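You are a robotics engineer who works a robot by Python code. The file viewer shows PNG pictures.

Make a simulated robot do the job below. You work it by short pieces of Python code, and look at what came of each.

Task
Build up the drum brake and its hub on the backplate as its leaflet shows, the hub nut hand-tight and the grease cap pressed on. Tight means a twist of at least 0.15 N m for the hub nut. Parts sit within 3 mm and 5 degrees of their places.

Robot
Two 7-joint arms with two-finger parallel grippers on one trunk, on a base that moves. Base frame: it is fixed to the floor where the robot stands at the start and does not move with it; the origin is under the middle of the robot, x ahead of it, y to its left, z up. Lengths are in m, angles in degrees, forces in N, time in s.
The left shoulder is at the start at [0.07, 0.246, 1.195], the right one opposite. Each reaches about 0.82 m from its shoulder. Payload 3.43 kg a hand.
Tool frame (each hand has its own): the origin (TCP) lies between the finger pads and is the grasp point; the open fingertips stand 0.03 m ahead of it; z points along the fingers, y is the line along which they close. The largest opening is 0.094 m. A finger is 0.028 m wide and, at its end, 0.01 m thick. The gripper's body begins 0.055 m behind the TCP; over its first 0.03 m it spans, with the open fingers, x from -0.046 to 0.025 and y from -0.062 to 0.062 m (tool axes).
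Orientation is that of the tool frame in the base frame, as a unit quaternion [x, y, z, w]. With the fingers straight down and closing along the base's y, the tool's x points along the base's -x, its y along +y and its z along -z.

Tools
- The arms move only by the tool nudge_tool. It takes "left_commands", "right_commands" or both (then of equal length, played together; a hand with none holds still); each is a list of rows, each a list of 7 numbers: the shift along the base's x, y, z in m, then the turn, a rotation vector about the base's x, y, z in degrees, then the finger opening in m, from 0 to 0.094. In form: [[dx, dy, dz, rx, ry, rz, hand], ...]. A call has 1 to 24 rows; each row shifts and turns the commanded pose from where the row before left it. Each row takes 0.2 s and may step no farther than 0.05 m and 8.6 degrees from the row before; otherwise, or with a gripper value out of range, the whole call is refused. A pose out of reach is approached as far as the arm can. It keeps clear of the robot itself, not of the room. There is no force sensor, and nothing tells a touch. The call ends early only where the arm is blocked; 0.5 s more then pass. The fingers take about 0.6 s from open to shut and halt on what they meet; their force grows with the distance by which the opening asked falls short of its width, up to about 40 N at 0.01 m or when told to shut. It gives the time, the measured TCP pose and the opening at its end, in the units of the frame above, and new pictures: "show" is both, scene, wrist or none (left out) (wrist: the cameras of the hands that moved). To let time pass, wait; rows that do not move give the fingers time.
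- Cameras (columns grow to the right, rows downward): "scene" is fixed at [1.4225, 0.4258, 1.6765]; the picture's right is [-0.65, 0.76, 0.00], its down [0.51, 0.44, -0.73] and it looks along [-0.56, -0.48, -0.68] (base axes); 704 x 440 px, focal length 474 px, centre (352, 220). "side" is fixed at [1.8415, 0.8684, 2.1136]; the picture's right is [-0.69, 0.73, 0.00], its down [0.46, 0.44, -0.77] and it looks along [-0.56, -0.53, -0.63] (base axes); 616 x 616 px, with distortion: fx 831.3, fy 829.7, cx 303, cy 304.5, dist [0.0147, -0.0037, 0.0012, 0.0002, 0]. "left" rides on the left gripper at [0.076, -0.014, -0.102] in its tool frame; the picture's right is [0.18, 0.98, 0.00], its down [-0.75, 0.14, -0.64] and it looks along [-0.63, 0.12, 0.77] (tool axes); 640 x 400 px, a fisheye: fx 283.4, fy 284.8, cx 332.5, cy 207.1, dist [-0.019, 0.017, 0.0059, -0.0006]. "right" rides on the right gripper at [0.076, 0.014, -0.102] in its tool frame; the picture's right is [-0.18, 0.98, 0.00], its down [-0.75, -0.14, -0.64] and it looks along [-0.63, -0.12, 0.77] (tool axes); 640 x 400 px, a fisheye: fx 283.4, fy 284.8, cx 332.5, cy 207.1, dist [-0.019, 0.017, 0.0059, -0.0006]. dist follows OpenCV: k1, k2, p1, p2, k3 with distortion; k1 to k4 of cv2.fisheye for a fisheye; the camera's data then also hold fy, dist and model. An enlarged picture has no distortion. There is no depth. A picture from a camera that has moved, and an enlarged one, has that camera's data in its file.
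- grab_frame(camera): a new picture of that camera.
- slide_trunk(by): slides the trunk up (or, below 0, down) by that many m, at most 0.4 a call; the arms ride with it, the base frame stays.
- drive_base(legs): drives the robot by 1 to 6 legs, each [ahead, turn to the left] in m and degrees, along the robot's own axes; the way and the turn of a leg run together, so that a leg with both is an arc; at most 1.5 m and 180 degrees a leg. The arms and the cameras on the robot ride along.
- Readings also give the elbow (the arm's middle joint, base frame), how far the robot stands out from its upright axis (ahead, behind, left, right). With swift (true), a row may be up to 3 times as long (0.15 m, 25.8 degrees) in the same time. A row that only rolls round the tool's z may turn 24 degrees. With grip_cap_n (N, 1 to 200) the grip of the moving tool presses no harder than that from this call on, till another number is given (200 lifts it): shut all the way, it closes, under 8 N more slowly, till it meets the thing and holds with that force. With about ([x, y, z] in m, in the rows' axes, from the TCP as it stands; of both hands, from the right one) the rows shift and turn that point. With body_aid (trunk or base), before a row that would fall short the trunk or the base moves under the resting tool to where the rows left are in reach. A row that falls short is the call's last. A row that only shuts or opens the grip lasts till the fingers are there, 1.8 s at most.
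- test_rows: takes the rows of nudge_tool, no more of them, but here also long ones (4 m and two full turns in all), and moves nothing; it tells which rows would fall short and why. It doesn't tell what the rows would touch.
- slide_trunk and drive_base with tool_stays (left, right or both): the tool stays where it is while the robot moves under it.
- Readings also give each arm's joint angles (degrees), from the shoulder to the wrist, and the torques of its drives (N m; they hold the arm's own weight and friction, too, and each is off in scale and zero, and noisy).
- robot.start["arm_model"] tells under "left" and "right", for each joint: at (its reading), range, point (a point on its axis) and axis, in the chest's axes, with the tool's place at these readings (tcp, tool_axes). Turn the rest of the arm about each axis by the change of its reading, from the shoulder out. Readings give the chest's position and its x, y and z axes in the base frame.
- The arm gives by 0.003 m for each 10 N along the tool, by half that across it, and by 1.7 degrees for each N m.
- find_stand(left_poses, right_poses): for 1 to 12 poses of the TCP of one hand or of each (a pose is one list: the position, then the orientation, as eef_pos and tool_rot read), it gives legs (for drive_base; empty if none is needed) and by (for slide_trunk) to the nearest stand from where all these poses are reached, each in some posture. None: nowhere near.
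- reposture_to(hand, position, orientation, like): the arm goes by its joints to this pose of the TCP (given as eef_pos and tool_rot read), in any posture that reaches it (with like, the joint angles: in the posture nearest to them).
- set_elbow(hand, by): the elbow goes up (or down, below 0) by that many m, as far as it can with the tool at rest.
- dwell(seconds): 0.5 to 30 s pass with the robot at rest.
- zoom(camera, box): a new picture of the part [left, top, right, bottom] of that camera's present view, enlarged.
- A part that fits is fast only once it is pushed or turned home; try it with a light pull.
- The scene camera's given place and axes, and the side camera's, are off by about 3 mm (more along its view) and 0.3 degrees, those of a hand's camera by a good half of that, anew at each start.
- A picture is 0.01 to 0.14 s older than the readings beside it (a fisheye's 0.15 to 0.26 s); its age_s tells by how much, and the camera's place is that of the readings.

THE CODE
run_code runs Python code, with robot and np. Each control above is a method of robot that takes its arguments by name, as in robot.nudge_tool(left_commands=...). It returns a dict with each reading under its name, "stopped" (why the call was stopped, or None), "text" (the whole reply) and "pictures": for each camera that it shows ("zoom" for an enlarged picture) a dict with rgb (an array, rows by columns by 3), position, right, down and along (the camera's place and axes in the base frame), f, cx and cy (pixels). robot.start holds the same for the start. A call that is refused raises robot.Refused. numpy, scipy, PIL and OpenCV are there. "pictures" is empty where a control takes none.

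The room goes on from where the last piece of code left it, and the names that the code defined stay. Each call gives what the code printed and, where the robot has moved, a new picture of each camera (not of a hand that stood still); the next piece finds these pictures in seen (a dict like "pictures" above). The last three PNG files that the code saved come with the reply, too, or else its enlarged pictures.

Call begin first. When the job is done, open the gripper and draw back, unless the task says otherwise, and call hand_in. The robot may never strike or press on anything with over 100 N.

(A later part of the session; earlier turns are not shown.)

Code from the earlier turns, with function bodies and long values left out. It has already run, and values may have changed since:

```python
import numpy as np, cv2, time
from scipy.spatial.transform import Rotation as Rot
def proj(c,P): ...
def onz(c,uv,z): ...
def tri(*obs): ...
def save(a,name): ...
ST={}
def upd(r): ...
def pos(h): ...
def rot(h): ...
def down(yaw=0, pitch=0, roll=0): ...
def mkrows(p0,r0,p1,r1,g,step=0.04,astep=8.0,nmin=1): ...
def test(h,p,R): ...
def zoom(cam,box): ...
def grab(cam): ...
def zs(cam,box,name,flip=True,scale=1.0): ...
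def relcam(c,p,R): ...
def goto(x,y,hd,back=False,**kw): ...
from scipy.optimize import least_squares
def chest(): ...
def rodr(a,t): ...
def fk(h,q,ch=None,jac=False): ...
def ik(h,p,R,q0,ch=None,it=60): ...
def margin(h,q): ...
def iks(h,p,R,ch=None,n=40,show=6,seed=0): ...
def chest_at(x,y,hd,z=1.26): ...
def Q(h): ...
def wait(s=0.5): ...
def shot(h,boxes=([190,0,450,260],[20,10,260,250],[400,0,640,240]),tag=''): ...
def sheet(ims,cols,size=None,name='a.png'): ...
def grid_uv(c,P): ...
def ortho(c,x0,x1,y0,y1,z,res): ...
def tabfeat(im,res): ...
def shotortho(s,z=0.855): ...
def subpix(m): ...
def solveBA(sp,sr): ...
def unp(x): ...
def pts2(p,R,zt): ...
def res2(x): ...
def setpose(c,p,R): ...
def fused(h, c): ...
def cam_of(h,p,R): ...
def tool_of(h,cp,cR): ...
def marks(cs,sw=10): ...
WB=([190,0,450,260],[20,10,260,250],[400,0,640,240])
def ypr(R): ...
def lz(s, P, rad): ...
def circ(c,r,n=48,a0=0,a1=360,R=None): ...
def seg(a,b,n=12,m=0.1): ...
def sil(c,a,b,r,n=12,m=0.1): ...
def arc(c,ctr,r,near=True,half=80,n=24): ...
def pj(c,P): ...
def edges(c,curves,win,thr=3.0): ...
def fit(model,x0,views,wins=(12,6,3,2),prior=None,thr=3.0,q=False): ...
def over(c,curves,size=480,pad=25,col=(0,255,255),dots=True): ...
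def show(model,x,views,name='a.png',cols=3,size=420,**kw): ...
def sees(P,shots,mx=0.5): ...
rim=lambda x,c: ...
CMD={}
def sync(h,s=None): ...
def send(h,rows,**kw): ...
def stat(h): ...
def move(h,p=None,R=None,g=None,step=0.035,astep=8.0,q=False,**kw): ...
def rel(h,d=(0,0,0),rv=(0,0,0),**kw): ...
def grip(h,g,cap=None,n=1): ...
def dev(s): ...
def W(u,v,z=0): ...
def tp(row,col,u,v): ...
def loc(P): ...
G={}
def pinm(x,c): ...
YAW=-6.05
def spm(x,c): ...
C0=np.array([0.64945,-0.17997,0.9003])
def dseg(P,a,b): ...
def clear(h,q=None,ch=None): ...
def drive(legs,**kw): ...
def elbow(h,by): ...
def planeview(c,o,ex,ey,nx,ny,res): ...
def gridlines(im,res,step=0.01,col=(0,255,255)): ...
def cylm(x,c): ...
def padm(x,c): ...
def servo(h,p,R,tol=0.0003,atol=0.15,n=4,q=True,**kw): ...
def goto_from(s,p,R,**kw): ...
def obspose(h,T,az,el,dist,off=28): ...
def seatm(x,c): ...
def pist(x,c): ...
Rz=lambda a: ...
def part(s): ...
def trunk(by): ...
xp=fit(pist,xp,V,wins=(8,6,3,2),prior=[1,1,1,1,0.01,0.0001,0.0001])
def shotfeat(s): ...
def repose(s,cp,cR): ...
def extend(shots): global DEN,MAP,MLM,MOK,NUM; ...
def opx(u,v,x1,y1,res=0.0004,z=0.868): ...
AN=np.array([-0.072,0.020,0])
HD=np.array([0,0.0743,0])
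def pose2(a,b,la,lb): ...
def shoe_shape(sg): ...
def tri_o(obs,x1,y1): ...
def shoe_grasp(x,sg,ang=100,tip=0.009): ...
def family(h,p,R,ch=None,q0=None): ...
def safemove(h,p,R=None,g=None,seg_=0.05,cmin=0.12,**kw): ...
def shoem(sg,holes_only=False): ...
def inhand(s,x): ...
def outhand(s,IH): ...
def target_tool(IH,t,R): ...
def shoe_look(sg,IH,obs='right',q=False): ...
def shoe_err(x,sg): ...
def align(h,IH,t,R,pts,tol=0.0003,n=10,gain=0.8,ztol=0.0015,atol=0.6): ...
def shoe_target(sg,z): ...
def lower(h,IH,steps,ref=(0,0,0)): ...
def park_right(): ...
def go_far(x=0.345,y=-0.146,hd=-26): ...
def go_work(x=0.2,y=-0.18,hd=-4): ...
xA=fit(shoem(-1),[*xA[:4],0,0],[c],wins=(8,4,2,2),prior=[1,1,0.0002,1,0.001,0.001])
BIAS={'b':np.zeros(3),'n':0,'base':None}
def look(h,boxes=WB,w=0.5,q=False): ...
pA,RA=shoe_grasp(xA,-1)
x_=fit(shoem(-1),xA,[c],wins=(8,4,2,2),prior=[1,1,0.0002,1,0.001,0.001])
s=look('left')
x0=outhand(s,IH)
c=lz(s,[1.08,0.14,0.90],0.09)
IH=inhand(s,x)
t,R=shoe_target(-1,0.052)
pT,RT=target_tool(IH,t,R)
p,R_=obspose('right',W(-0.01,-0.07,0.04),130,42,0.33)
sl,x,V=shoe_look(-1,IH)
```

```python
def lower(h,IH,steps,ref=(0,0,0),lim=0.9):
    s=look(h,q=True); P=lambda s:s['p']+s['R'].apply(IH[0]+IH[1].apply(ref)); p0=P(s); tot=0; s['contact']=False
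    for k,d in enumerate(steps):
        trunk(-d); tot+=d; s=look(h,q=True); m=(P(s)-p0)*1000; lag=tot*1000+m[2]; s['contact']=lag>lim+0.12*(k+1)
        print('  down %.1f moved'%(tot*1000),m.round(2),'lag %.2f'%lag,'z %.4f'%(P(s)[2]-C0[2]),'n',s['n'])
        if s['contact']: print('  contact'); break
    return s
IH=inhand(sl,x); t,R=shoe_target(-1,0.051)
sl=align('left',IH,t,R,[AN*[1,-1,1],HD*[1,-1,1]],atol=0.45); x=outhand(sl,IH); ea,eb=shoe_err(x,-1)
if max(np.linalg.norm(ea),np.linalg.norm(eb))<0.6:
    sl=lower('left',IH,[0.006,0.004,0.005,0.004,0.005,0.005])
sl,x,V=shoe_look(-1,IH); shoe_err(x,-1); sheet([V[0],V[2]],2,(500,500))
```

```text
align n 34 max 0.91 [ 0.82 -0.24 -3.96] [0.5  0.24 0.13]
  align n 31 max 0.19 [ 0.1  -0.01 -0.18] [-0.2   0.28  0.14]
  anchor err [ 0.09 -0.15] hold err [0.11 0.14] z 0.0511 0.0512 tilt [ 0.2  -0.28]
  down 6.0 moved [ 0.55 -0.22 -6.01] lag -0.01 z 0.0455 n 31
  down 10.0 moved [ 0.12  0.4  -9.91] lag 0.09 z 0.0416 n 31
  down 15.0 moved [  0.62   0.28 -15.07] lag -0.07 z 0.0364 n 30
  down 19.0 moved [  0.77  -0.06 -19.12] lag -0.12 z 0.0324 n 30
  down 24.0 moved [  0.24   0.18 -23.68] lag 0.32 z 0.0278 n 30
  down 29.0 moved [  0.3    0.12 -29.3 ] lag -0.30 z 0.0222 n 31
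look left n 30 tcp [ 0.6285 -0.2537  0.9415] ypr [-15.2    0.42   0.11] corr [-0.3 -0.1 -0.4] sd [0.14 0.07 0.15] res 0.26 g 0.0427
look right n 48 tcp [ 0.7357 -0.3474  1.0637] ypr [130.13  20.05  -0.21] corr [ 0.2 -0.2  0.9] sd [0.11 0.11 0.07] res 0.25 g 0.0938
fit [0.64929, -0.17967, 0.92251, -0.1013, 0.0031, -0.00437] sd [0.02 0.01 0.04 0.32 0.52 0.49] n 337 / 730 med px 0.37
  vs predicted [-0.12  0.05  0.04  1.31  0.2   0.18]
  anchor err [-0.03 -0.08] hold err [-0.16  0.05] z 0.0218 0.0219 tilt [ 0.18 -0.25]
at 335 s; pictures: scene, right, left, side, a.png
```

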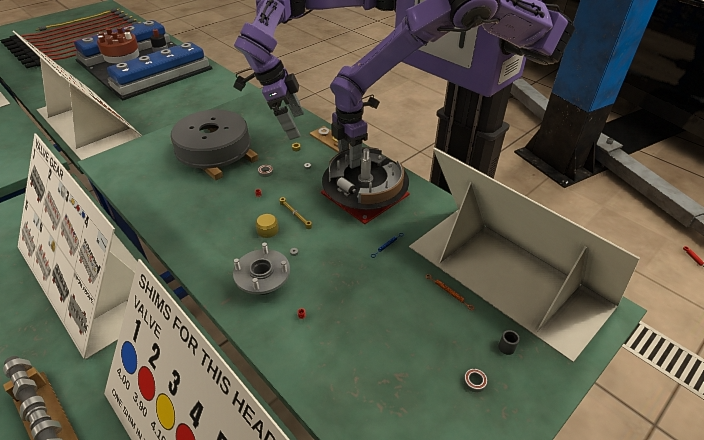

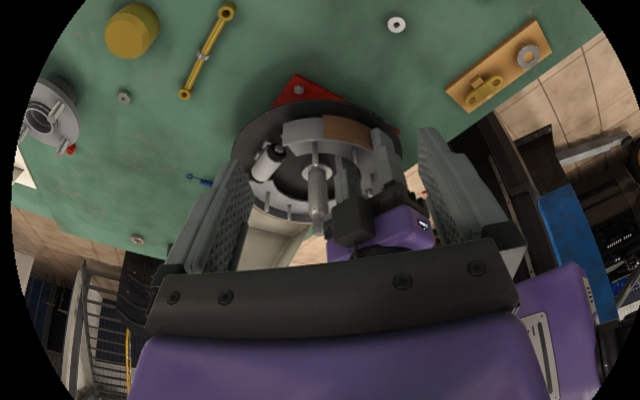

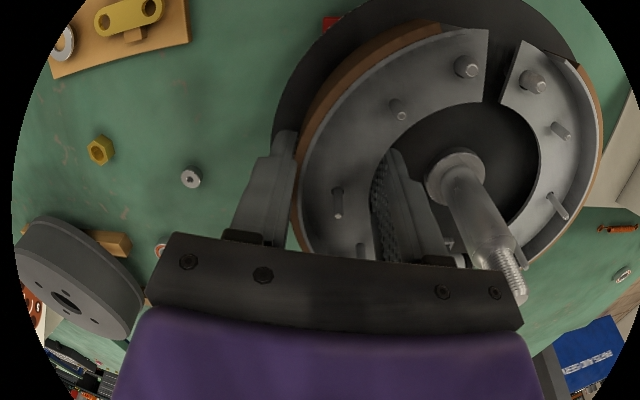

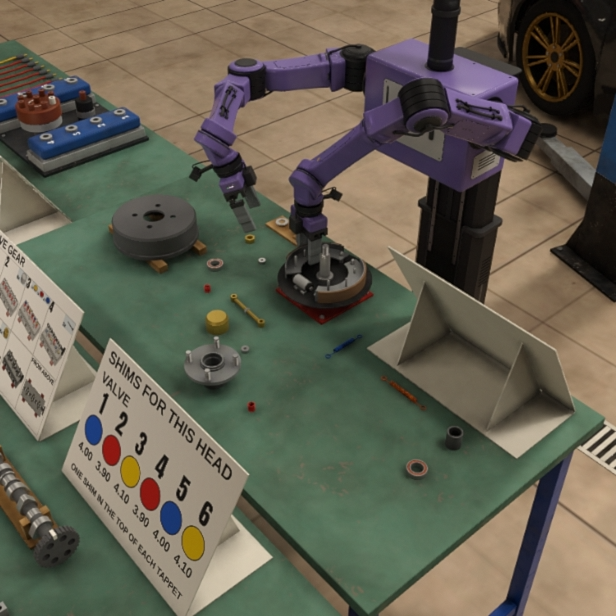

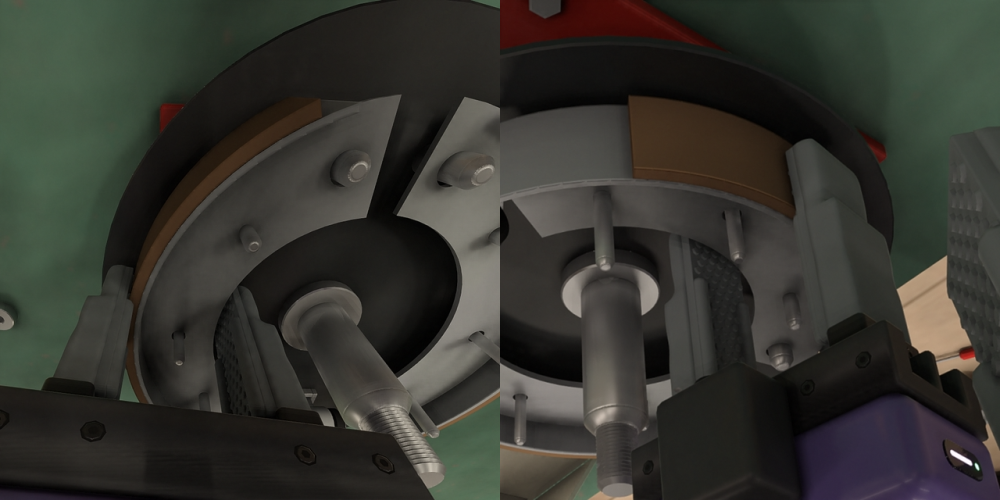

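```python
IH=inhand(sl,x)
sl=lower('left',IH,[0.0025,0.0018])
grip('left',0.052)
def trunk_top():
    up=ST['trunk travel left (down, up)'][1]
    if up>0.004: trunk(up-0.002)
trunk_top(); rel('left',[0,0,0.07],step=0.015)
park_right()
PO=[]
POSTS=dict(lL=W(0.042,0.060,0.048),lR=W(0.042,-0.060,0.048),sL=W(-0.05,0.05,0.033),sR=W(-0.05,-0.05,0.033))
ST_=np.array([0.83,-0.262,0.857])
for p,R in [([0.60,-0.19,1.06],down(-6,10)),([0.66,-0.15,1.08],down(-70,0)),([0.70,-0.17,1.06],down(-130,5))]:
    safemove('left',p,R,g=0.094); s=look('left'); s['f']={k:lz(s,P-[0,0,0.008],0.022) for k,P in POSTS.items()}; s['all']=lz(s,W(0,0,0.018),0.12); s['st']=lz(s,ST_,0.085); PO.append(s)
t,R=shoe_target(-1,0.0177)
xAf=fit(shoem(-1),[*t,R.as_rotvec()[2],0,0],[s['all'] for s in PO],wins=(4,3,2),prior=[0.003,0.003,0.002,0.03,0.02,0.02]); shoe_err(xAf,-1)
def postm(x,c): return [circ(x[:3],x[3],20)]+sil(c,[x[0],x[1],0.920],[x[0],x[1],x[2]-0.004],x[4],14)
ims=[]
for k,P in POSTS.items():
    V=[s['f'][k] for s in PO]; x=fit(postm,[*P,0.0016,0.003],V,wins=(14,8,4,2),thr=1.2,prior=[1,1,1,0.0003,0.0005]); G[k]=x; print(k,loc(x[:3])); ims+=[over(c,postm(x,c),200,pad=25) for c in V]
sheet(ims,6); sheet([s['st'] for s in PO],3,(400,400),'b.png')
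```

```text
down 2.5 moved [ 0.07 -0.03 -1.56] lag 0.94 z 0.0206 n 30
  down 4.3 moved [ 0.01 -0.18 -3.51] lag 0.79 z 0.0186 n 30
left grip 0.0514
left pos [ 0.6258 -0.2527  1.0425] ypr [-15.17   0.44   0.17] err [-3.3  1.2  1.4] g 0.0514 q [131  -5  47  97 -27 -59  72] el [ 0.52 -0.    1.43]
right pos [ 0.6217 -0.5014  1.1484] ypr [80.35  0.18 -0.15] err [ 1.7 -1.4 -1.6] g 0.0938 q [ 113   70   79  116  -39 -117    1] el [ 0.35 -0.7   1.3 ]
left pos [ 0.5986 -0.1898  1.0607] ypr [-5.84  9.89 -0.3 ] err [-1.4  0.2  0.7] g 0.0939 q [147  -1  42 119 -38 -41  85] el [0.46 0.02 1.49]
  clear [0.406 0.269 0.218]
look left n 35 tcp [ 0.5975 -0.1898  1.0608] ypr [-5.87  9.89 -0.18] corr [0.  1.  0.6] sd [0.15 0.13 0.1 ] res 0.26 g 0.0939
left pos [ 0.659  -0.1503  1.0808] ypr [-70.05   0.09   0.07] err [-1.  -0.3  0.8] g 0.0939 q [129  20  51 106 -38 -72  19] el [0.53 0.12 1.42]
  clear [0.348 0.222 0.163]
look left n 29 tcp [ 0.659  -0.1492  1.0813] ypr [-70.05   0.05   0.07] corr [ 0.8 -0.2  0.5] sd [0.2  0.2  0.14] res 0.25 g 0.0939
left pos [ 0.6985 -0.1713  1.0605] ypr [-130.15    4.98   -0.17] err [-1.5 -1.3  0.5] g 0.0939 q [111  23  64  94 -42 -83 -40] el [0.56 0.13 1.34]
  clear [0.27  0.186 0.179]
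look left n 27 tcp [ 0.6985 -0.1708  1.0607] ypr [-130.06    5.09   -0.13] corr [-0.1 -0.3  0.2] sd [0.14 0.15 0.09] res 0.34 g 0.0939
fit [0.6496, -0.17984, 0.9183, -0.10581, -0.00144, -0.00019] sd [0.03 0.04 0.12 0.71 1.59 1.06] n 382 / 438 med px 0.14
  anchor err [-0.28 -0.23] hold err [-0.14  0.19] z 0.018 0.0181 tilt [-0.08 -0.01]
fit [0.69778, -0.12585, 0.94783, 0.00182, 0.00298] sd [0.01 0.01 0.03 0.01 0.01] n 126 / 144 med px 0.34
lL [0.0424 0.0589 0.0475]
fit [0.6856, -0.24267, 0.94781, 0.00184, 0.00294] sd [0.01 0.01 0.03 0.01 0.01] n 137 / 144 med px 0.56
lR [ 0.0426 -0.0585  0.0475]
fit [0.60519, -0.12507, 0.93219, 0.00179, 0.003] sd [0.01 0.01 0.03 0.01 0.01] n 123 / 144 med px 0.39
sL [-0.0498  0.0499  0.0319]
fit [0.59489, -0.22462, 0.93234, 0.00172, 0.00302] sd [0.01 0.01 0.03 0.01 0.01] n 98 / 144 med px 0.26
sR [-0.0496 -0.0502  0.032 ]
at 353 s; pictures: scene, right, left, side, a.png, b.png
```

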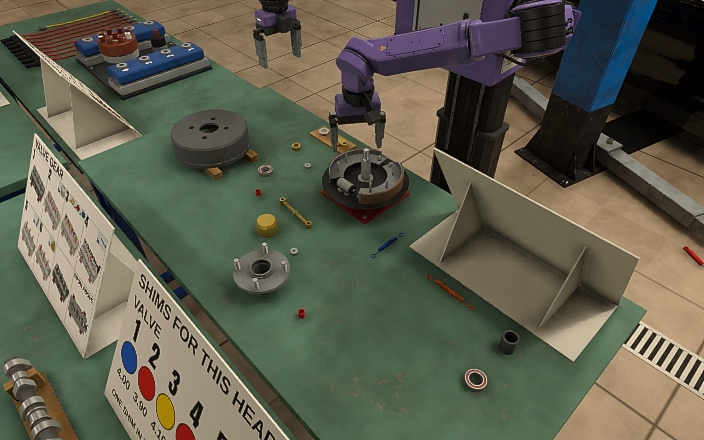

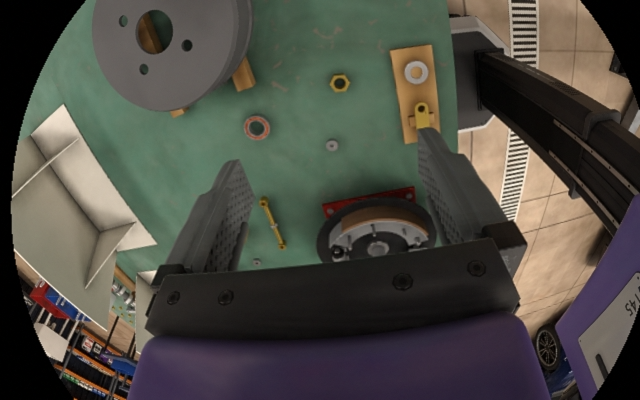

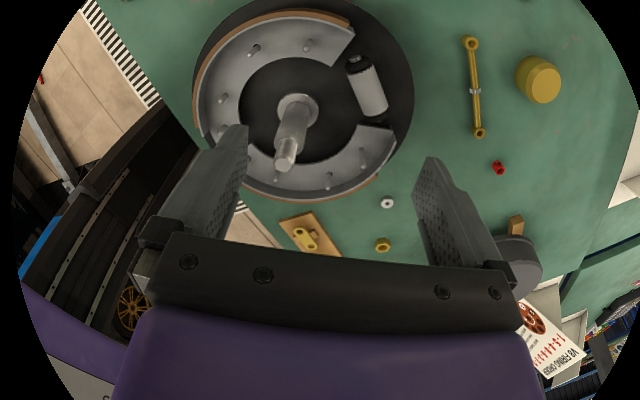

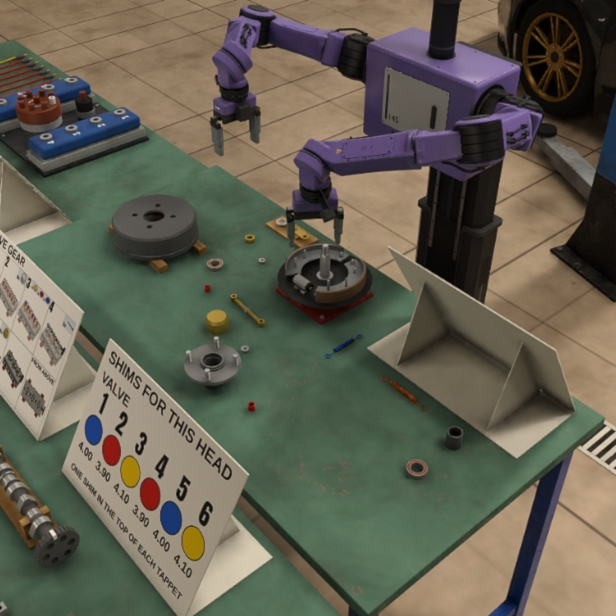

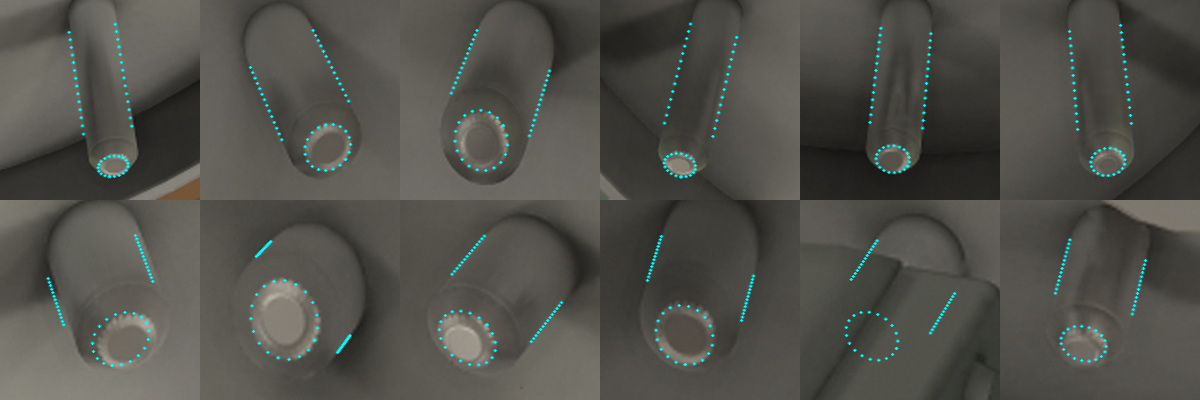

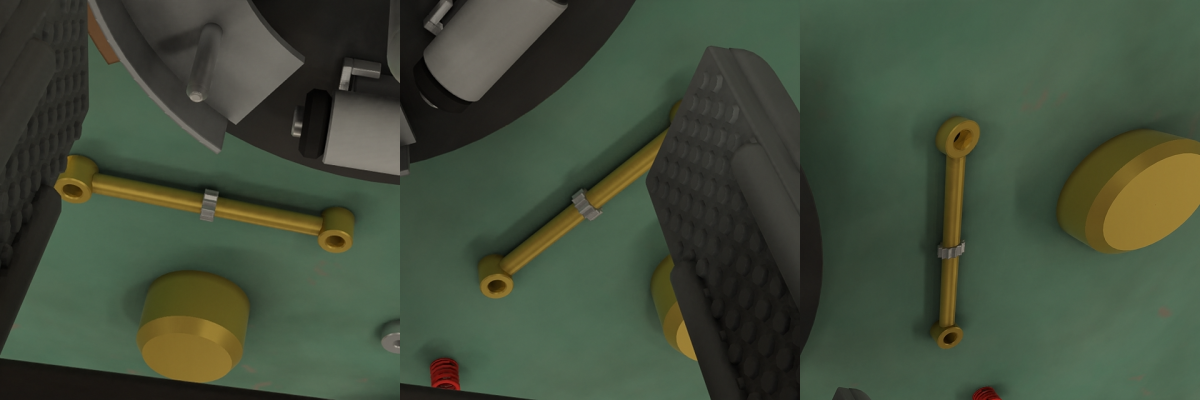

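```python
move('left',[0.68,-0.18,1.10],down(-90,0))
drive([[0.08,0]])
SS=[]
for p,R in [([0.79,-0.26,1.02],down(-30,5)),([0.825,-0.23,0.99],down(-99,0))]:
    safemove('left',p,R); s=look('left'); s['st']=lz(s,ST_,0.08); SS.append(s)
ims=[]
o=s['p']+s['R'].apply([0.014,0.05,-0.01]); c=lz(s,o,0.06)
im=gridlines(planeview(c,s['p']+s['R'].apply([0.014,s['g']/2,-0.01]),s['R'].apply([0,1,0]),s['R'].apply([0,0,1]),400,500,0.0002),0.0002,0.005)
V=[s['st'] for s in SS]+[PO[2]['st']]
save(np.hstack([im,ortho(V[1],0.79,0.87,-0.35,-0.19,0.862,0.00032).transpose(1,0,2)[:500],ortho(V[0],0.79,0.87,-0.35,-0.19,0.862,0.00032).transpose(1,0,2)[:500]]),'a.png')
```

```text
left pos [ 0.6796 -0.1805  1.1012] ypr [-89.76   0.32  -0.16] err [-0.4 -0.5  1.2] g 0.0939 q [124  17  57  98 -35 -80   1] el [0.54 0.1  1.41]
drive None [0.2837, -0.1853, -3.9] chest [0.278, -0.1865, 1.2586]
left pos [ 0.794  -0.2613  1.0182] ypr [-29.92   4.7   -0.29] err [ 4.  -1.3 -1.8] g 0.0939 q [119  -5  44  81 -31 -60  50] el [ 0.63 -0.01  1.38]
  clear [0.269 0.23  0.285]
look left n 65 tcp [ 0.7943 -0.2603  1.019 ] ypr [-29.9    4.95  -0.35] corr [ 0.5 -0.2 -0.2] sd [0.09 0.08 0.05] res 0.29 g 0.0939
left pos [ 0.8296 -0.2302  0.9886] ypr [-99.08   0.1   -0.24] err [ 4.6 -0.2 -1.4] g 0.0939 q [103   3  55  69 -41 -76 -18] el [0.65 0.02 1.31]
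  clear [0.199 0.168 0.278]
look left n 22 tcp [ 0.83   -0.23    0.9873] ypr [-99.09   0.1   -0.28] corr [ 0.1 -0.4 -0.3] sd [0.12 0.14 0.09] res 0.47 g 0.0939
at 364 s; pictures: scene, right, left, side, a.png
```

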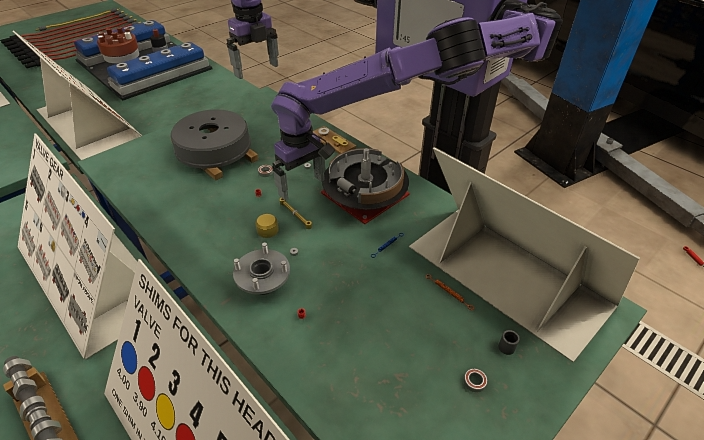

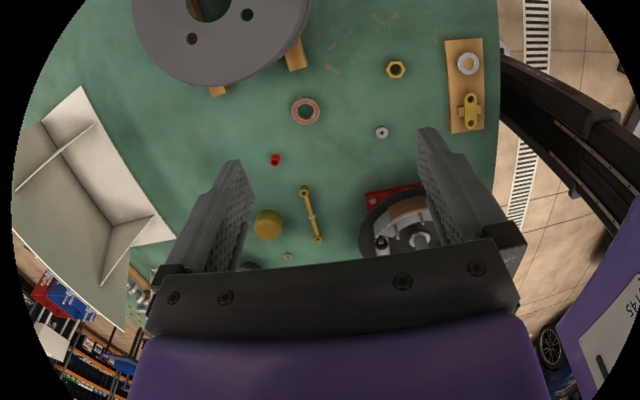

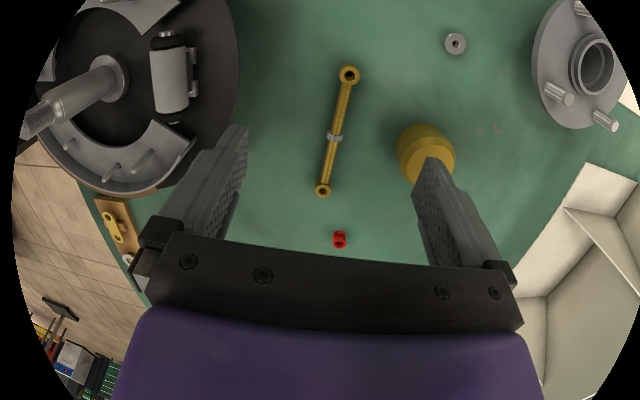

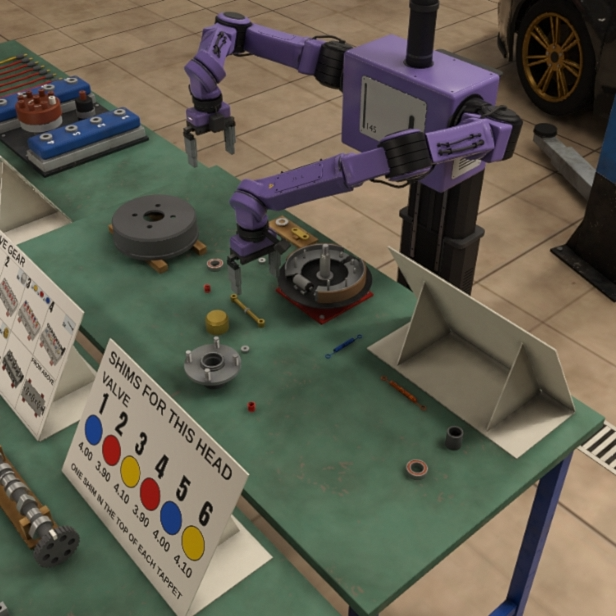

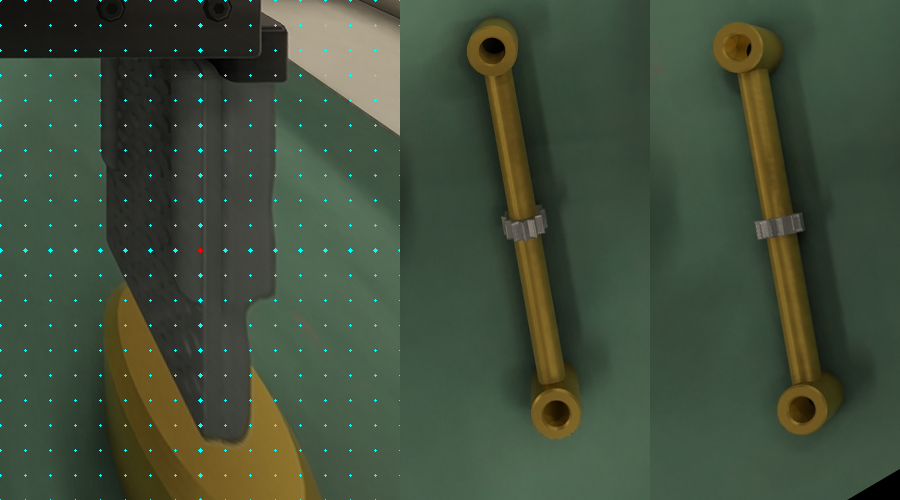

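```python
def PR(x): return Rot.from_rotvec([x[4],x[5],0])*Rot.from_euler('z',x[3])
def strut_shape(x,c):
    R=Rot.from_euler('z',x[3]); f=lambda P:R.apply(P)+np.array(x[:3]); L=[]
    for sg in (1,-1): L+=[f(circ([0,sg*x[4],0],x[5],20)),f(circ([0,sg*x[4],0],x[6],24))]+sil(c,f([0,sg*0.006,x[7]]),f([0,sg*0.047,x[7]]),x[8],10)
    return L
a,_=tri((V[1],pj(V[1],opx(49,492-400,0.87,-0.19,0.00032,0.862)[None])[0]),(V[0],pj(V[0],opx(47,737-650,0.87,-0.19,0.00032,0.862)[None])[0]))
b,_=tri((V[1],pj(V[1],opx(413,556-400,0.87,-0.19,0.00032,0.862)[None])[0]),(V[0],pj(V[0],opx(409,802-650,0.87,-0.19,0.00032,0.862)[None])[0])); print(a,b)
x0=pose2(a,b,np.array([0,0.0587,0]),np.array([0,-0.0587,0]))
xS=fit(strut_shape,x0+[0.0587,0.0039,0.0078,-0.007,0.004],V,wins=(6,4,3,2)); show(strut_shape,xS,V,size=420)
```

```text
[ 0.8405 -0.2052  0.8649] [ 0.8201 -0.3199  0.865 ]
fit [0.83032, -0.26269, 0.86498, -0.17508, 0.05815, 0.00417, 0.00799, -0.00684, 0.0045] sd [0.02 0.02 0.05 0.22 0.02 0.01 0.01 0.05 0.01] n 383 / 384 med px 0.11
at 364 s; pictures: a.png
```

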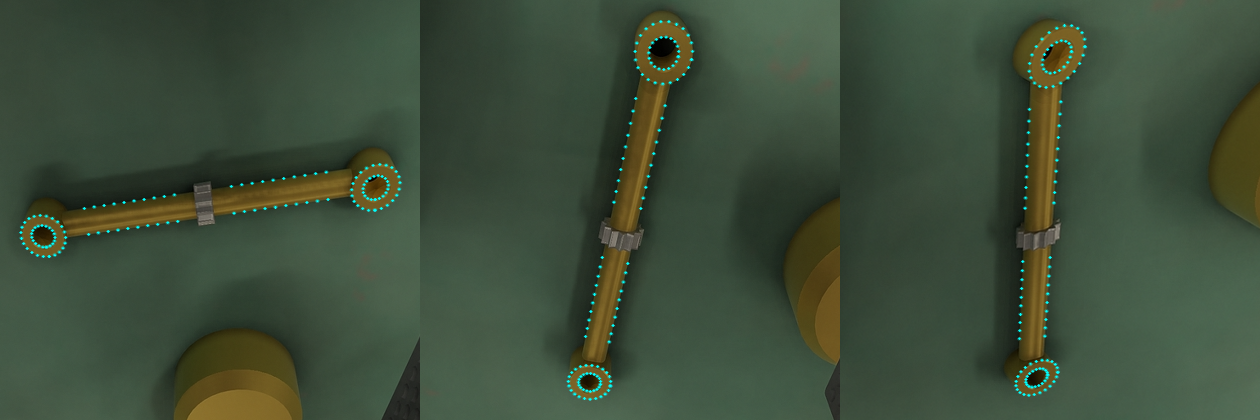

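```python
def strutm(x,c):
    R=PR(x); f=lambda P:R.apply(P)+np.array(x[:3]); L=[]
    for sg in (1,-1): L+=[f(circ([0,sg*0.05815,0],0.00417,20)),f(circ([0,sg*0.05815,0],0.008,24))]
    return L+sil(c,f([0,-0.006,-0.00684]),f([0,-0.047,-0.00684]),0.0045,10)
def approach(h,p,R,g,hover=0.05,check=None,tol=0.0006):
    safemove(h,p+[0,0,hover],R,g=g) if h=='left' else move(h,p+[0,0,hover],R,g=g)
    s=look(h)
    if check: check(s)
    goto_from(s,p+[0,0,0.022],R,step=0.01,q=True)
    s=servo(h,p+[0,0,0.022],R,tol=tol,atol=0.5,n=6)
    if check: check(s)
    return s
def descend(s,z):
    h=s['h']; trunk(z+0.002-s['p'][2]); s=look(h,q=True)
    if s['p'][2]-z>0.0005: trunk(z-s['p'][2]); s=look(h,q=True)
    return s
xS=np.r_[xS[:4],0,0]
def chk(s):
    c=lz(s,xS[:3],0.08); x=fit(strutm,xS,[c],wins=(8,4,2),prior=[1,1,0.0002,1,0.001,0.001],q=True); print('  part shift',((x-xS)*1000).round(2)); show(strutm,x,[c],size=400)
    assert np.abs(x-xS)[:2].max()<0.0015
Rg=down(np.degrees(xS[3])-90); pg=xS[:3]+PR(xS).apply([0,0.032,0]); pg[2]=0.853+0.0285
s=approach('left',pg,Rg,0.03,check=chk)
s=descend(s,pg[2]); print('err',(pg-s['p'])*1000)
IH=inhand(s,xS)
grip('left',0.014); grip('left',0.0,cap=30)
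trunk_top()
s=look('left'); x0=outhand(s,IH); c=lz(s,x0[:3]+[0,0.03,0],0.05)
x=fit(strutm,x0,[c],wins=(10,6,4,2),prior=[0.003,0.003,0.0005,0.01,0.01,0.01]); print((x-x0)*1000); show(strutm,x,[c],size=500)
```

```text
left pos [ 0.8403 -0.2304  0.9282] ypr [-99.82  -0.06  -0.25] err [ 4.4  0.8 -3.3] g 0.0295 q [ 95  -1  53  61 -45 -72 -22] el [0.66 0.   1.27]
  clear [0.156 0.132 0.285]
look left n 17 tcp [ 0.8399 -0.2305  0.9283] ypr [-99.8   -0.01  -0.19] corr [ 0.1 -0.3  0.1] sd [0.09 0.12 0.08] res 0.38 g 0.0295
  part shift [-0.09  0.05  0.06 -0.42  0.01  0.05]
  servo n 14 err mm [-1.27  0.61  0.41] deg [-0.11 -0.17  0.25]
  servo n 14 err mm [-0.31 -0.27  0.4 ] deg [ 0.31  0.14 -0.3 ]
  part shift [-0.05  0.04 -0.05  0.02  0.38 -0.08]
err [-0.5111  0.1518 -0.264 ]
left grip 0.014
left grip 0.0077
look left n 14 tcp [ 0.8362 -0.2315  0.9028] ypr [-99.78   0.3    0.11] corr [-0.3 -0.2 -0.4] sd [0.11 0.11 0.07] res 0.28 g 0.0077
fit [0.8304, -0.26257, 0.88631, -0.17883, 0.0029, -0.00248] sd [0.1  0.13 0.29 1.85 7.   7.67] n 43 / 108 med px 0.09
[ 0.3662  0.2666  0.1933 -3.5835  4.25   -4.827 ]
at 375 s; pictures: scene, left, side, a.png
```

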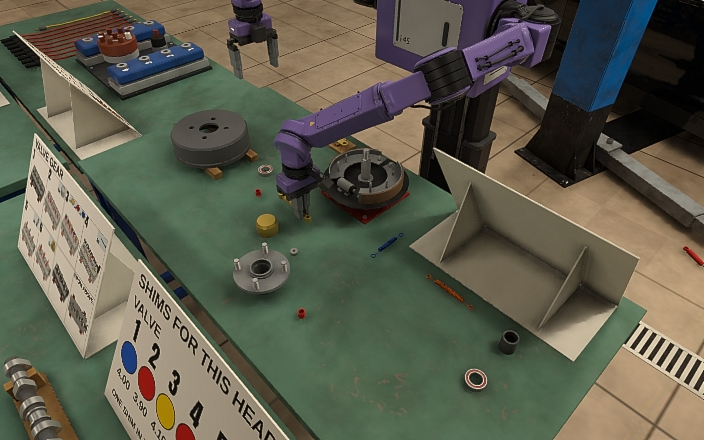

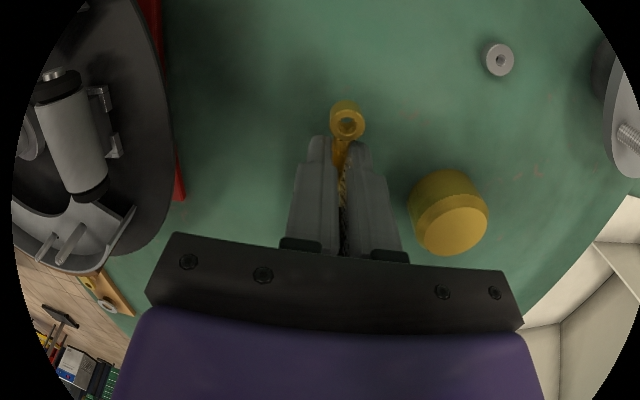

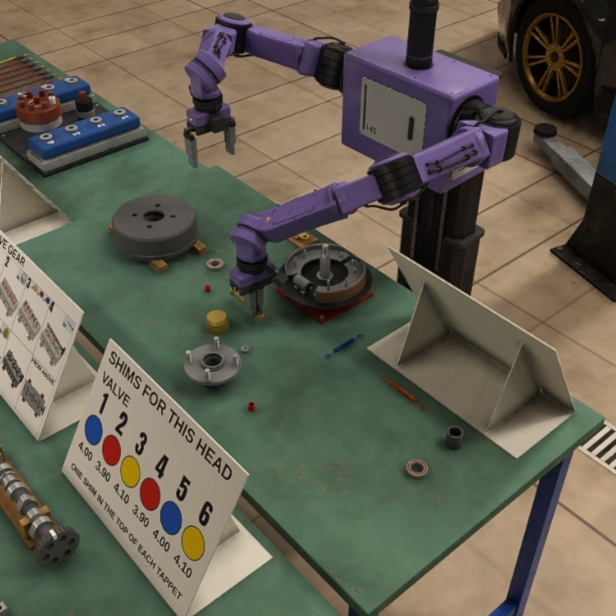

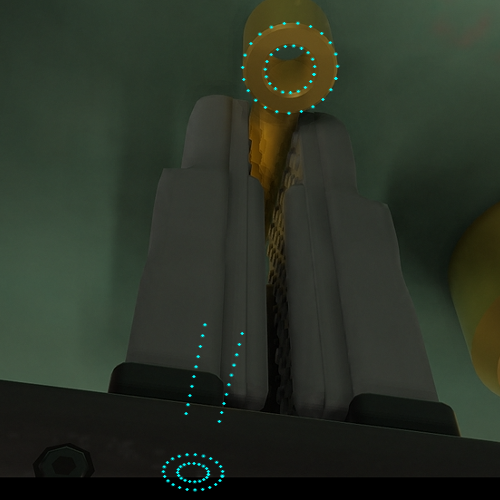

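```python
IH=inhand(s,x)
def two_target(a,b,la,lb,z):
    v=pose2(np.r_[a[:2],0],np.r_[b[:2],0],np.array(la,float),np.array(lb,float)); return np.array([v[0],v[1],C0[2]+z]),Rot.from_euler('z',v[3])
EY=[[0,0.05815,-0.0145],[0,-0.05815,-0.0145]]
t,R=two_target(G['lL'],G['lR'],[0,0.05815,0],[0,-0.05815,0],0.0655); pT,RT=target_tool(IH,t,R); print(pT,ypr(RT))
rel('left',[0,0,0.115]); safemove('left',pT+[0,0,0.03],RT); move('left',pT+[0,0,0.003],RT,step=0.01)
p,R_=obspose('right',W(0.0425,0,0.055),135,38,0.33); print(p,ypr(R_))
move('right',[0.78,-0.42,1.13],down(115,12)); move('right',p,R_)
def look2(h,IH,model,spots,prior=(0.003,0.003,0.002,0.03,0.03,0.03),wins=(8,5,3,2),ospots=None):
    o='right' if h=='left' else 'left'; s=look(h); so=look(o); x0=outhand(s,IH); f=lambda P:x0[:3]+PR(x0).apply(P)
    V=[lz(s,f(P),r) for P,r in spots]+[lz(so,f(P),r) for P,r in (ospots or spots)]
    x=fit(model,x0,V,wins=wins,prior=prior); print('  vs predicted',((x-x0)*1000).round(2),'tilt',np.degrees(x[4:6]).round(2)); return s,x,V
sl,x,V=look2('left',IH,strutm,[([0,0.058,0],0.03)],ospots=[([0,0.058,-0.01],0.03),([0,-0.05,-0.01],0.04)])
pm=lambda c:[circ(G[k][:3],G[k][3],12) for k in ('lL','lR')]
sheet([over(c,[P for P in strutm(x,c)+pm(c) if 0<pj(c,P).mean(0)[0]<640 and 0<pj(c,P).mean(0)[1]<640],400,pad=60) for c in V],3)
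```

```text
[ 0.6951 -0.1527  0.9822] [-95.48   0.49  -0.  ]
left pos [ 0.8308 -0.2315  1.0182] ypr [-99.66   0.24   0.1 ] err [ 0.1 -0.2 -3. ] g 0.0077 q [107   4  56  70 -38 -79 -18] el [0.65 0.03 1.33]
left pos [ 0.6995 -0.1524  1.0098] ypr [-95.51   0.41  -0.06] err [ 4.4  0.3 -2.4] g 0.0077 q [121  21  49 113 -53 -64   2] el [0.63 0.12 1.39]
  clear [0.276 0.163 0.164]
left pos [ 0.6995 -0.1531  0.9808] ypr [-95.51   0.42  -0.22] err [ 4.4 -0.4 -4.4] g 0.0077 q [118  19  47 112 -57 -60   2] el [0.63 0.11 1.37]
[ 0.8078 -0.2784  1.0978] [135.  24.   0.]
right pos [ 0.782  -0.419   1.1285] ypr [115.01  12.14   0.39] err [ 2.   1.  -1.5] g 0.0938 q [  98   49   88   94  -36 -111  -38] el [ 0.53 -0.65  1.29]
right pos [ 0.8139 -0.2742  1.0974] ypr [135.13  23.93   0.14] err [ 6.1  4.2 -0.4] g 0.0938 q [  92   22   90   70  -28 -112  -54] el [ 0.61 -0.54  1.26]
look left n 28 tcp [ 0.7003 -0.1529  0.9811] ypr [-95.5    0.43  -0.14] corr [0.5 0.2 0.6] sd [0.14 0.13 0.11] res 0.20 g 0.0077
look right n 50 tcp [ 0.8148 -0.2763  1.0978] ypr [135.04  23.83   0.07] corr [-0.1 -0.6  0.9] sd [0.17 0.13 0.09] res 0.25 g 0.0938
fit [0.69685, -0.18444, 0.96442, -0.10379, 0.00433, 0.00322] sd [0.03 0.02 0.02 0.46 0.75 2.41] n 119 / 324 med px 0.20
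  vs predicted [ 0.03 -0.04 -0.17  0.36  3.02  1.01] tilt [0.25 0.18]
at 386 s; pictures: scene, right, left, side, a.png
```

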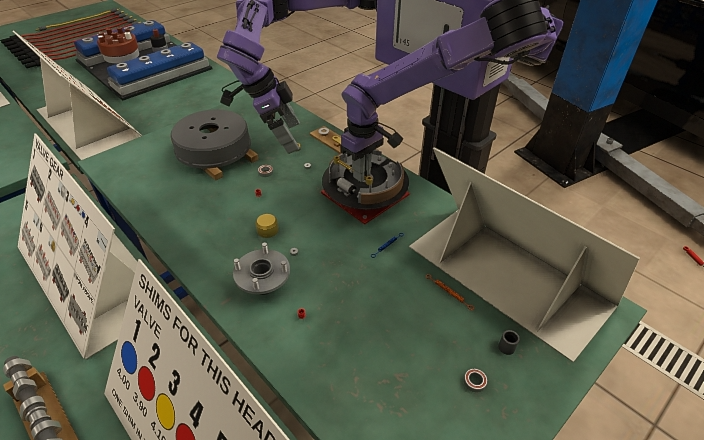

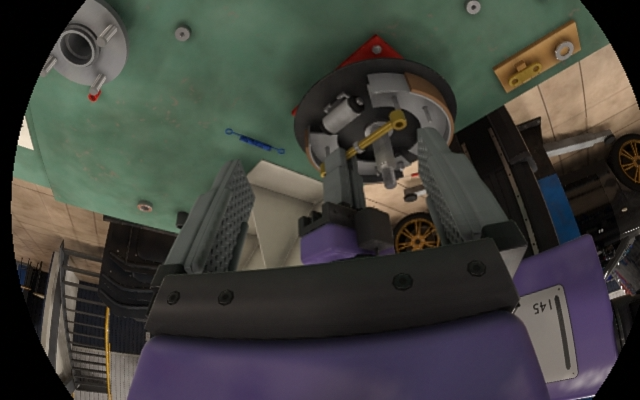

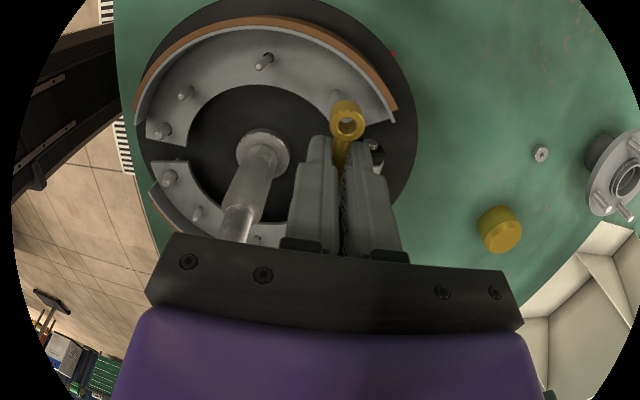

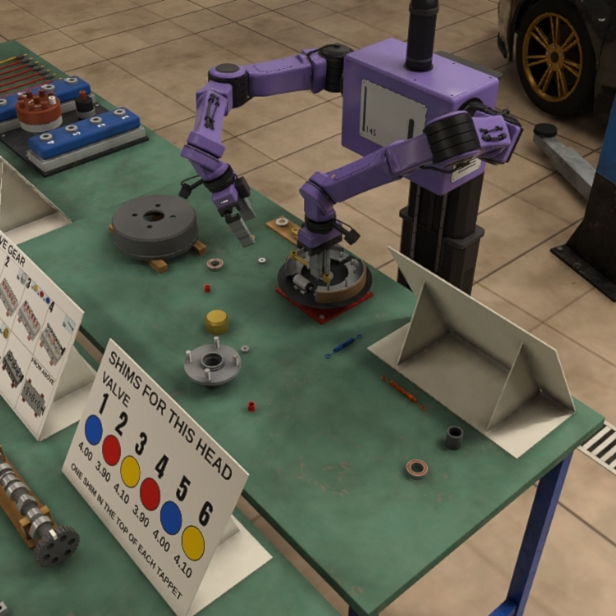

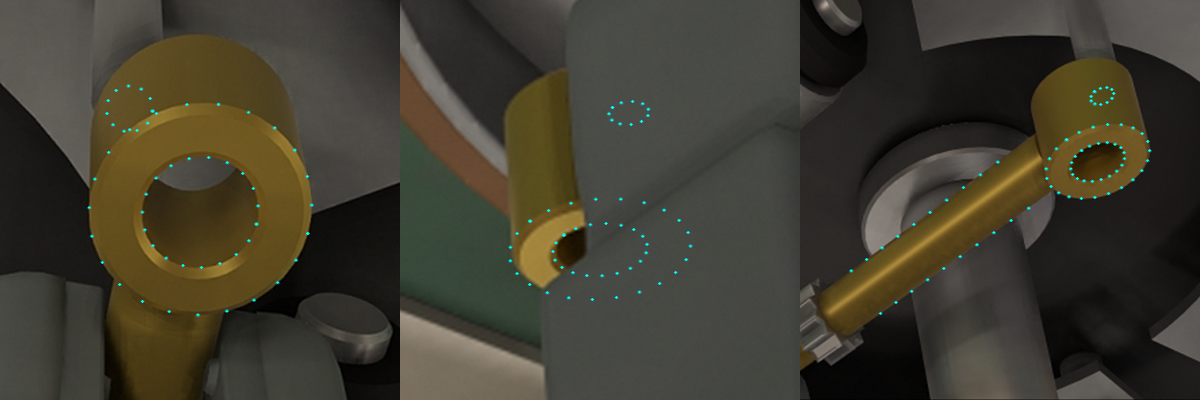

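```python
_look2=look
def look(h,**kw):
    s=_look2(h,**kw)
    if s['n']>=5: CMD[h]=(s['p'].copy(),s['R'])
    return s
IH=inhand(sl,x)
sl=align('left',IH,t+[0,0,0.001],R,EY,tol=0.0004); 
x=outhand(sl,IH); e=np.array([t+R.apply(P)-x[:3]-PR(x).apply(P) for P in EY]); print(e*1000)
if np.abs(e[:,:2]).max()<0.0006:
    sl=lower('left',IH,[0.007,0.005,0.008,0.008])
sl,x,V=look2('left',IH,strutm,[([0,0.05,0],0.04)],ospots=[([0,0,-0.01],0.075)]); print(loc(x[:3])); sheet(V,2,(500,500))
```

```text
align n 27 max 5.10 [-5.1   0.05  2.37] [-0.24 -0.18 -0.  ]
  align n 27 max 1.84 [-1.78  0.34  0.62] [-0.22 -0.2   0.03]
  align n 27 max 0.44 [ 0.08 -0.43  0.08] [-0.23 -0.18 -0.01]
  align n 27 max 0.43 [ 0.17 -0.39  0.09] [-0.24 -0.19 -0.01]
  align n 27 max 0.75 [ 0.7   0.2  -0.62] [-0.25 -0.21  0.02]
  align n 27 max 0.80 [ 0.71  0.37 -0.63] [-0.26 -0.22 -0.01]
  align n 27 max 0.56 [-0.29 -0.48 -0.24] [-0.22 -0.21 -0.  ]
  align n 27 max 0.55 [-0.29 -0.46 -0.18] [-0.24 -0.2   0.01]
  align n 27 max 0.46 [-0.26 -0.38 -0.08] [-0.25 -0.18 -0.01]
  align n 27 max 0.36 [ 0.19  0.3  -0.52] [-0.25 -0.17  0.01]
[[ 0.1822  0.2988 -1.7473]
 [ 0.2051  0.2955 -1.2839]]
  down 7.0 moved [ 0.52  0.15 -6.74] lag 0.26 z 0.0600 n 27
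  down 12.0 moved [  0.39  -0.03 -11.85] lag 0.15 z 0.0549 n 27
  down 20.0 moved [  0.38   0.22 -19.91] lag 0.09 z 0.0469 n 27
  down 28.0 moved [ -0.19  -0.57 -27.89] lag 0.11 z 0.0389 n 26
look left n 26 tcp [ 0.6949 -0.1536  0.9555] ypr [-95.5    0.42  -0.16] corr [-0.2  0.7 -0.1] sd [0.12 0.11 0.1 ] res 0.26 g 0.0077
look right n 49 tcp [ 0.8151 -0.2762  1.0692] ypr [135.04  23.84   0.08] corr [-0.3 -0.4 -0.2] sd [0.15 0.11 0.08] res 0.30 g 0.0938
fit [0.69165, -0.18523, 0.9388, -0.10097, 0.00173, -0.0052] sd [0.04 0.03 0.04 0.7  0.99 3.88] n 116 / 216 med px 0.22
  vs predicted [ 0.19 -0.09 -0.11  2.94 -2.65 -8.9 ] tilt [ 0.1 -0.3]
[ 0.0425 -0.0008  0.0385]
at 402 s; pictures: scene, right, left, side, a.png
```

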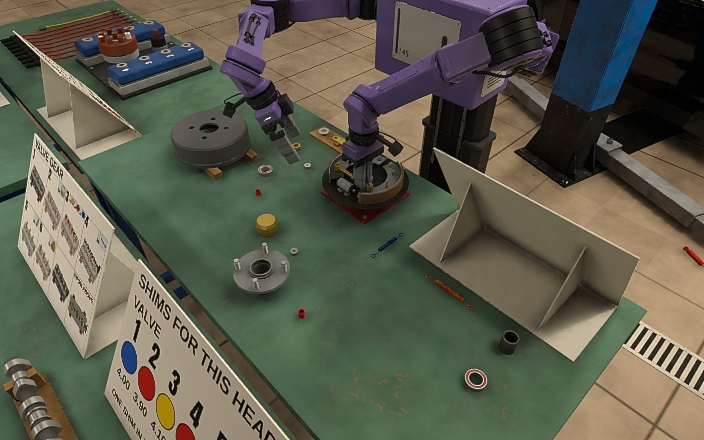

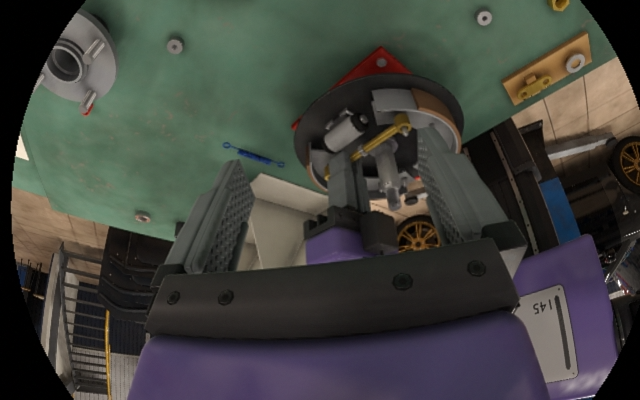

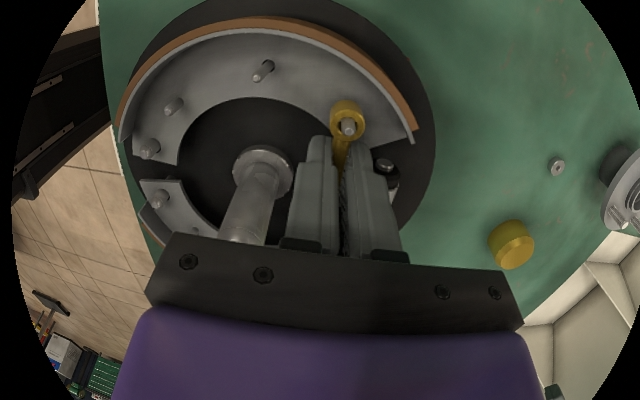

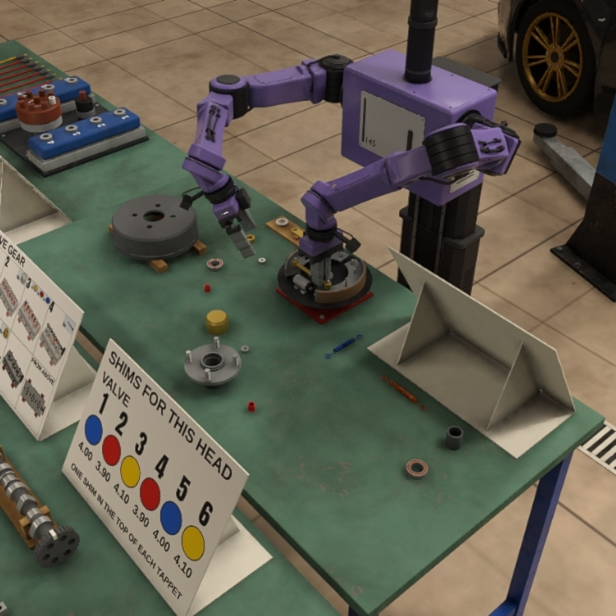

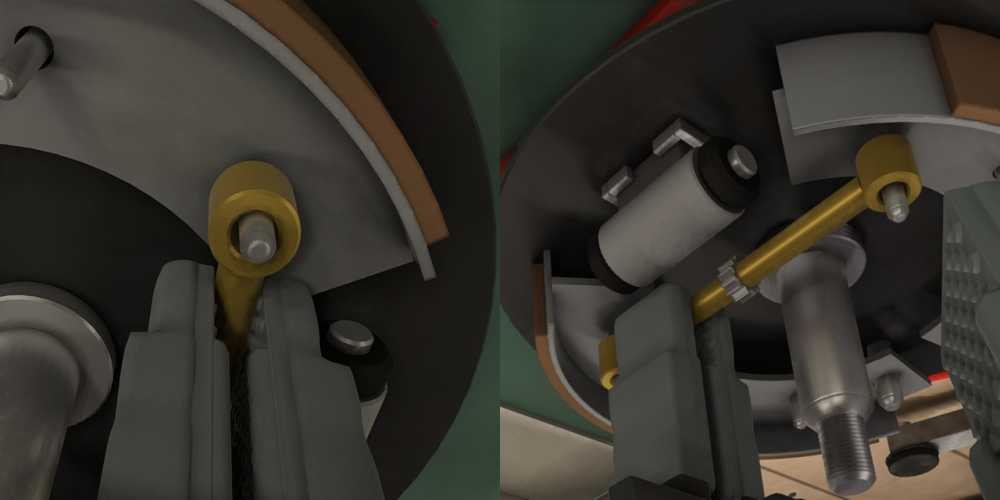

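```python
sl=lower('left',IH,[0.004])
grip('left',0.012)
trunk_top(); rel('left',[0,0,0.06],step=0.015); grip('left',0.094)
sl=look('left'); sr=look('right'); t,R=two_target(G['lL'],G['lR'],[0,0.05815,0],[0,-0.05815,0],0.0327)
V=[lz(sl,t,0.08),lz(sr,t,0.08)]
xSf=fit(strutm,[*t,R.as_rotvec()[2],0,0],V,wins=(8,5,3,2),prior=[0.003,0.003,0.002,0.03,0.03,0.03]); print(loc(xSf[:3]),np.degrees(xSf[3:]))
xp=fit(pist,xp,V,wins=(8,6,3,2),prior=[1,1,1,1,0.01,0.0001,0.0001]); print(loc(xp[:3]),np.degrees(xp[3])-90-YAW)
sheet([over(c,strutm(xSf,c),500) for c in V],2)
```

```text
down 4.0 moved [-0.14  0.39 -3.72] lag 0.28 z 0.0349 n 24
left grip 0.0117
left pos [ 0.694  -0.1552  1.0495] ypr [-95.51   0.42  -0.22] err [-0.8 -2.  -0.3] g 0.0117 q [127  22  51 115 -46 -67   0] el [0.61 0.12 1.41]
left grip 0.0937
look left n 42 tcp [ 0.696  -0.1546  1.0497] ypr [-95.48   0.44  -0.18] corr [0.5 0.1 0.1] sd [0.13 0.13 0.09] res 0.28 g 0.0937
look right n 48 tcp [ 0.8147 -0.276   1.1035] ypr [135.04  23.85   0.08] corr [-0.   0.6  0.8] sd [0.18 0.13 0.09] res 0.20 g 0.0938
fit [0.69169, -0.18456, 0.93294, -0.0981, 0.00133, -0.00087] sd [0.02 0.02 0.03 0.36 0.63 3.7 ] n 192 / 216 med px 0.29
[ 0.0425 -0.0001  0.0326] [-5.6208  0.0759 -0.0497]
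fit [0.71972, -0.18737, 0.91983, 1.4604, -0.01907, 0.03198, 0.00469] sd [0.06 0.06 0.06 1.82 3.35 0.03 0.05] n 86 / 90 med px 0.29
[0.0707 0.     0.0195] -0.27522268854647525
at 408 s; pictures: scene, right, left, side, a.png
```

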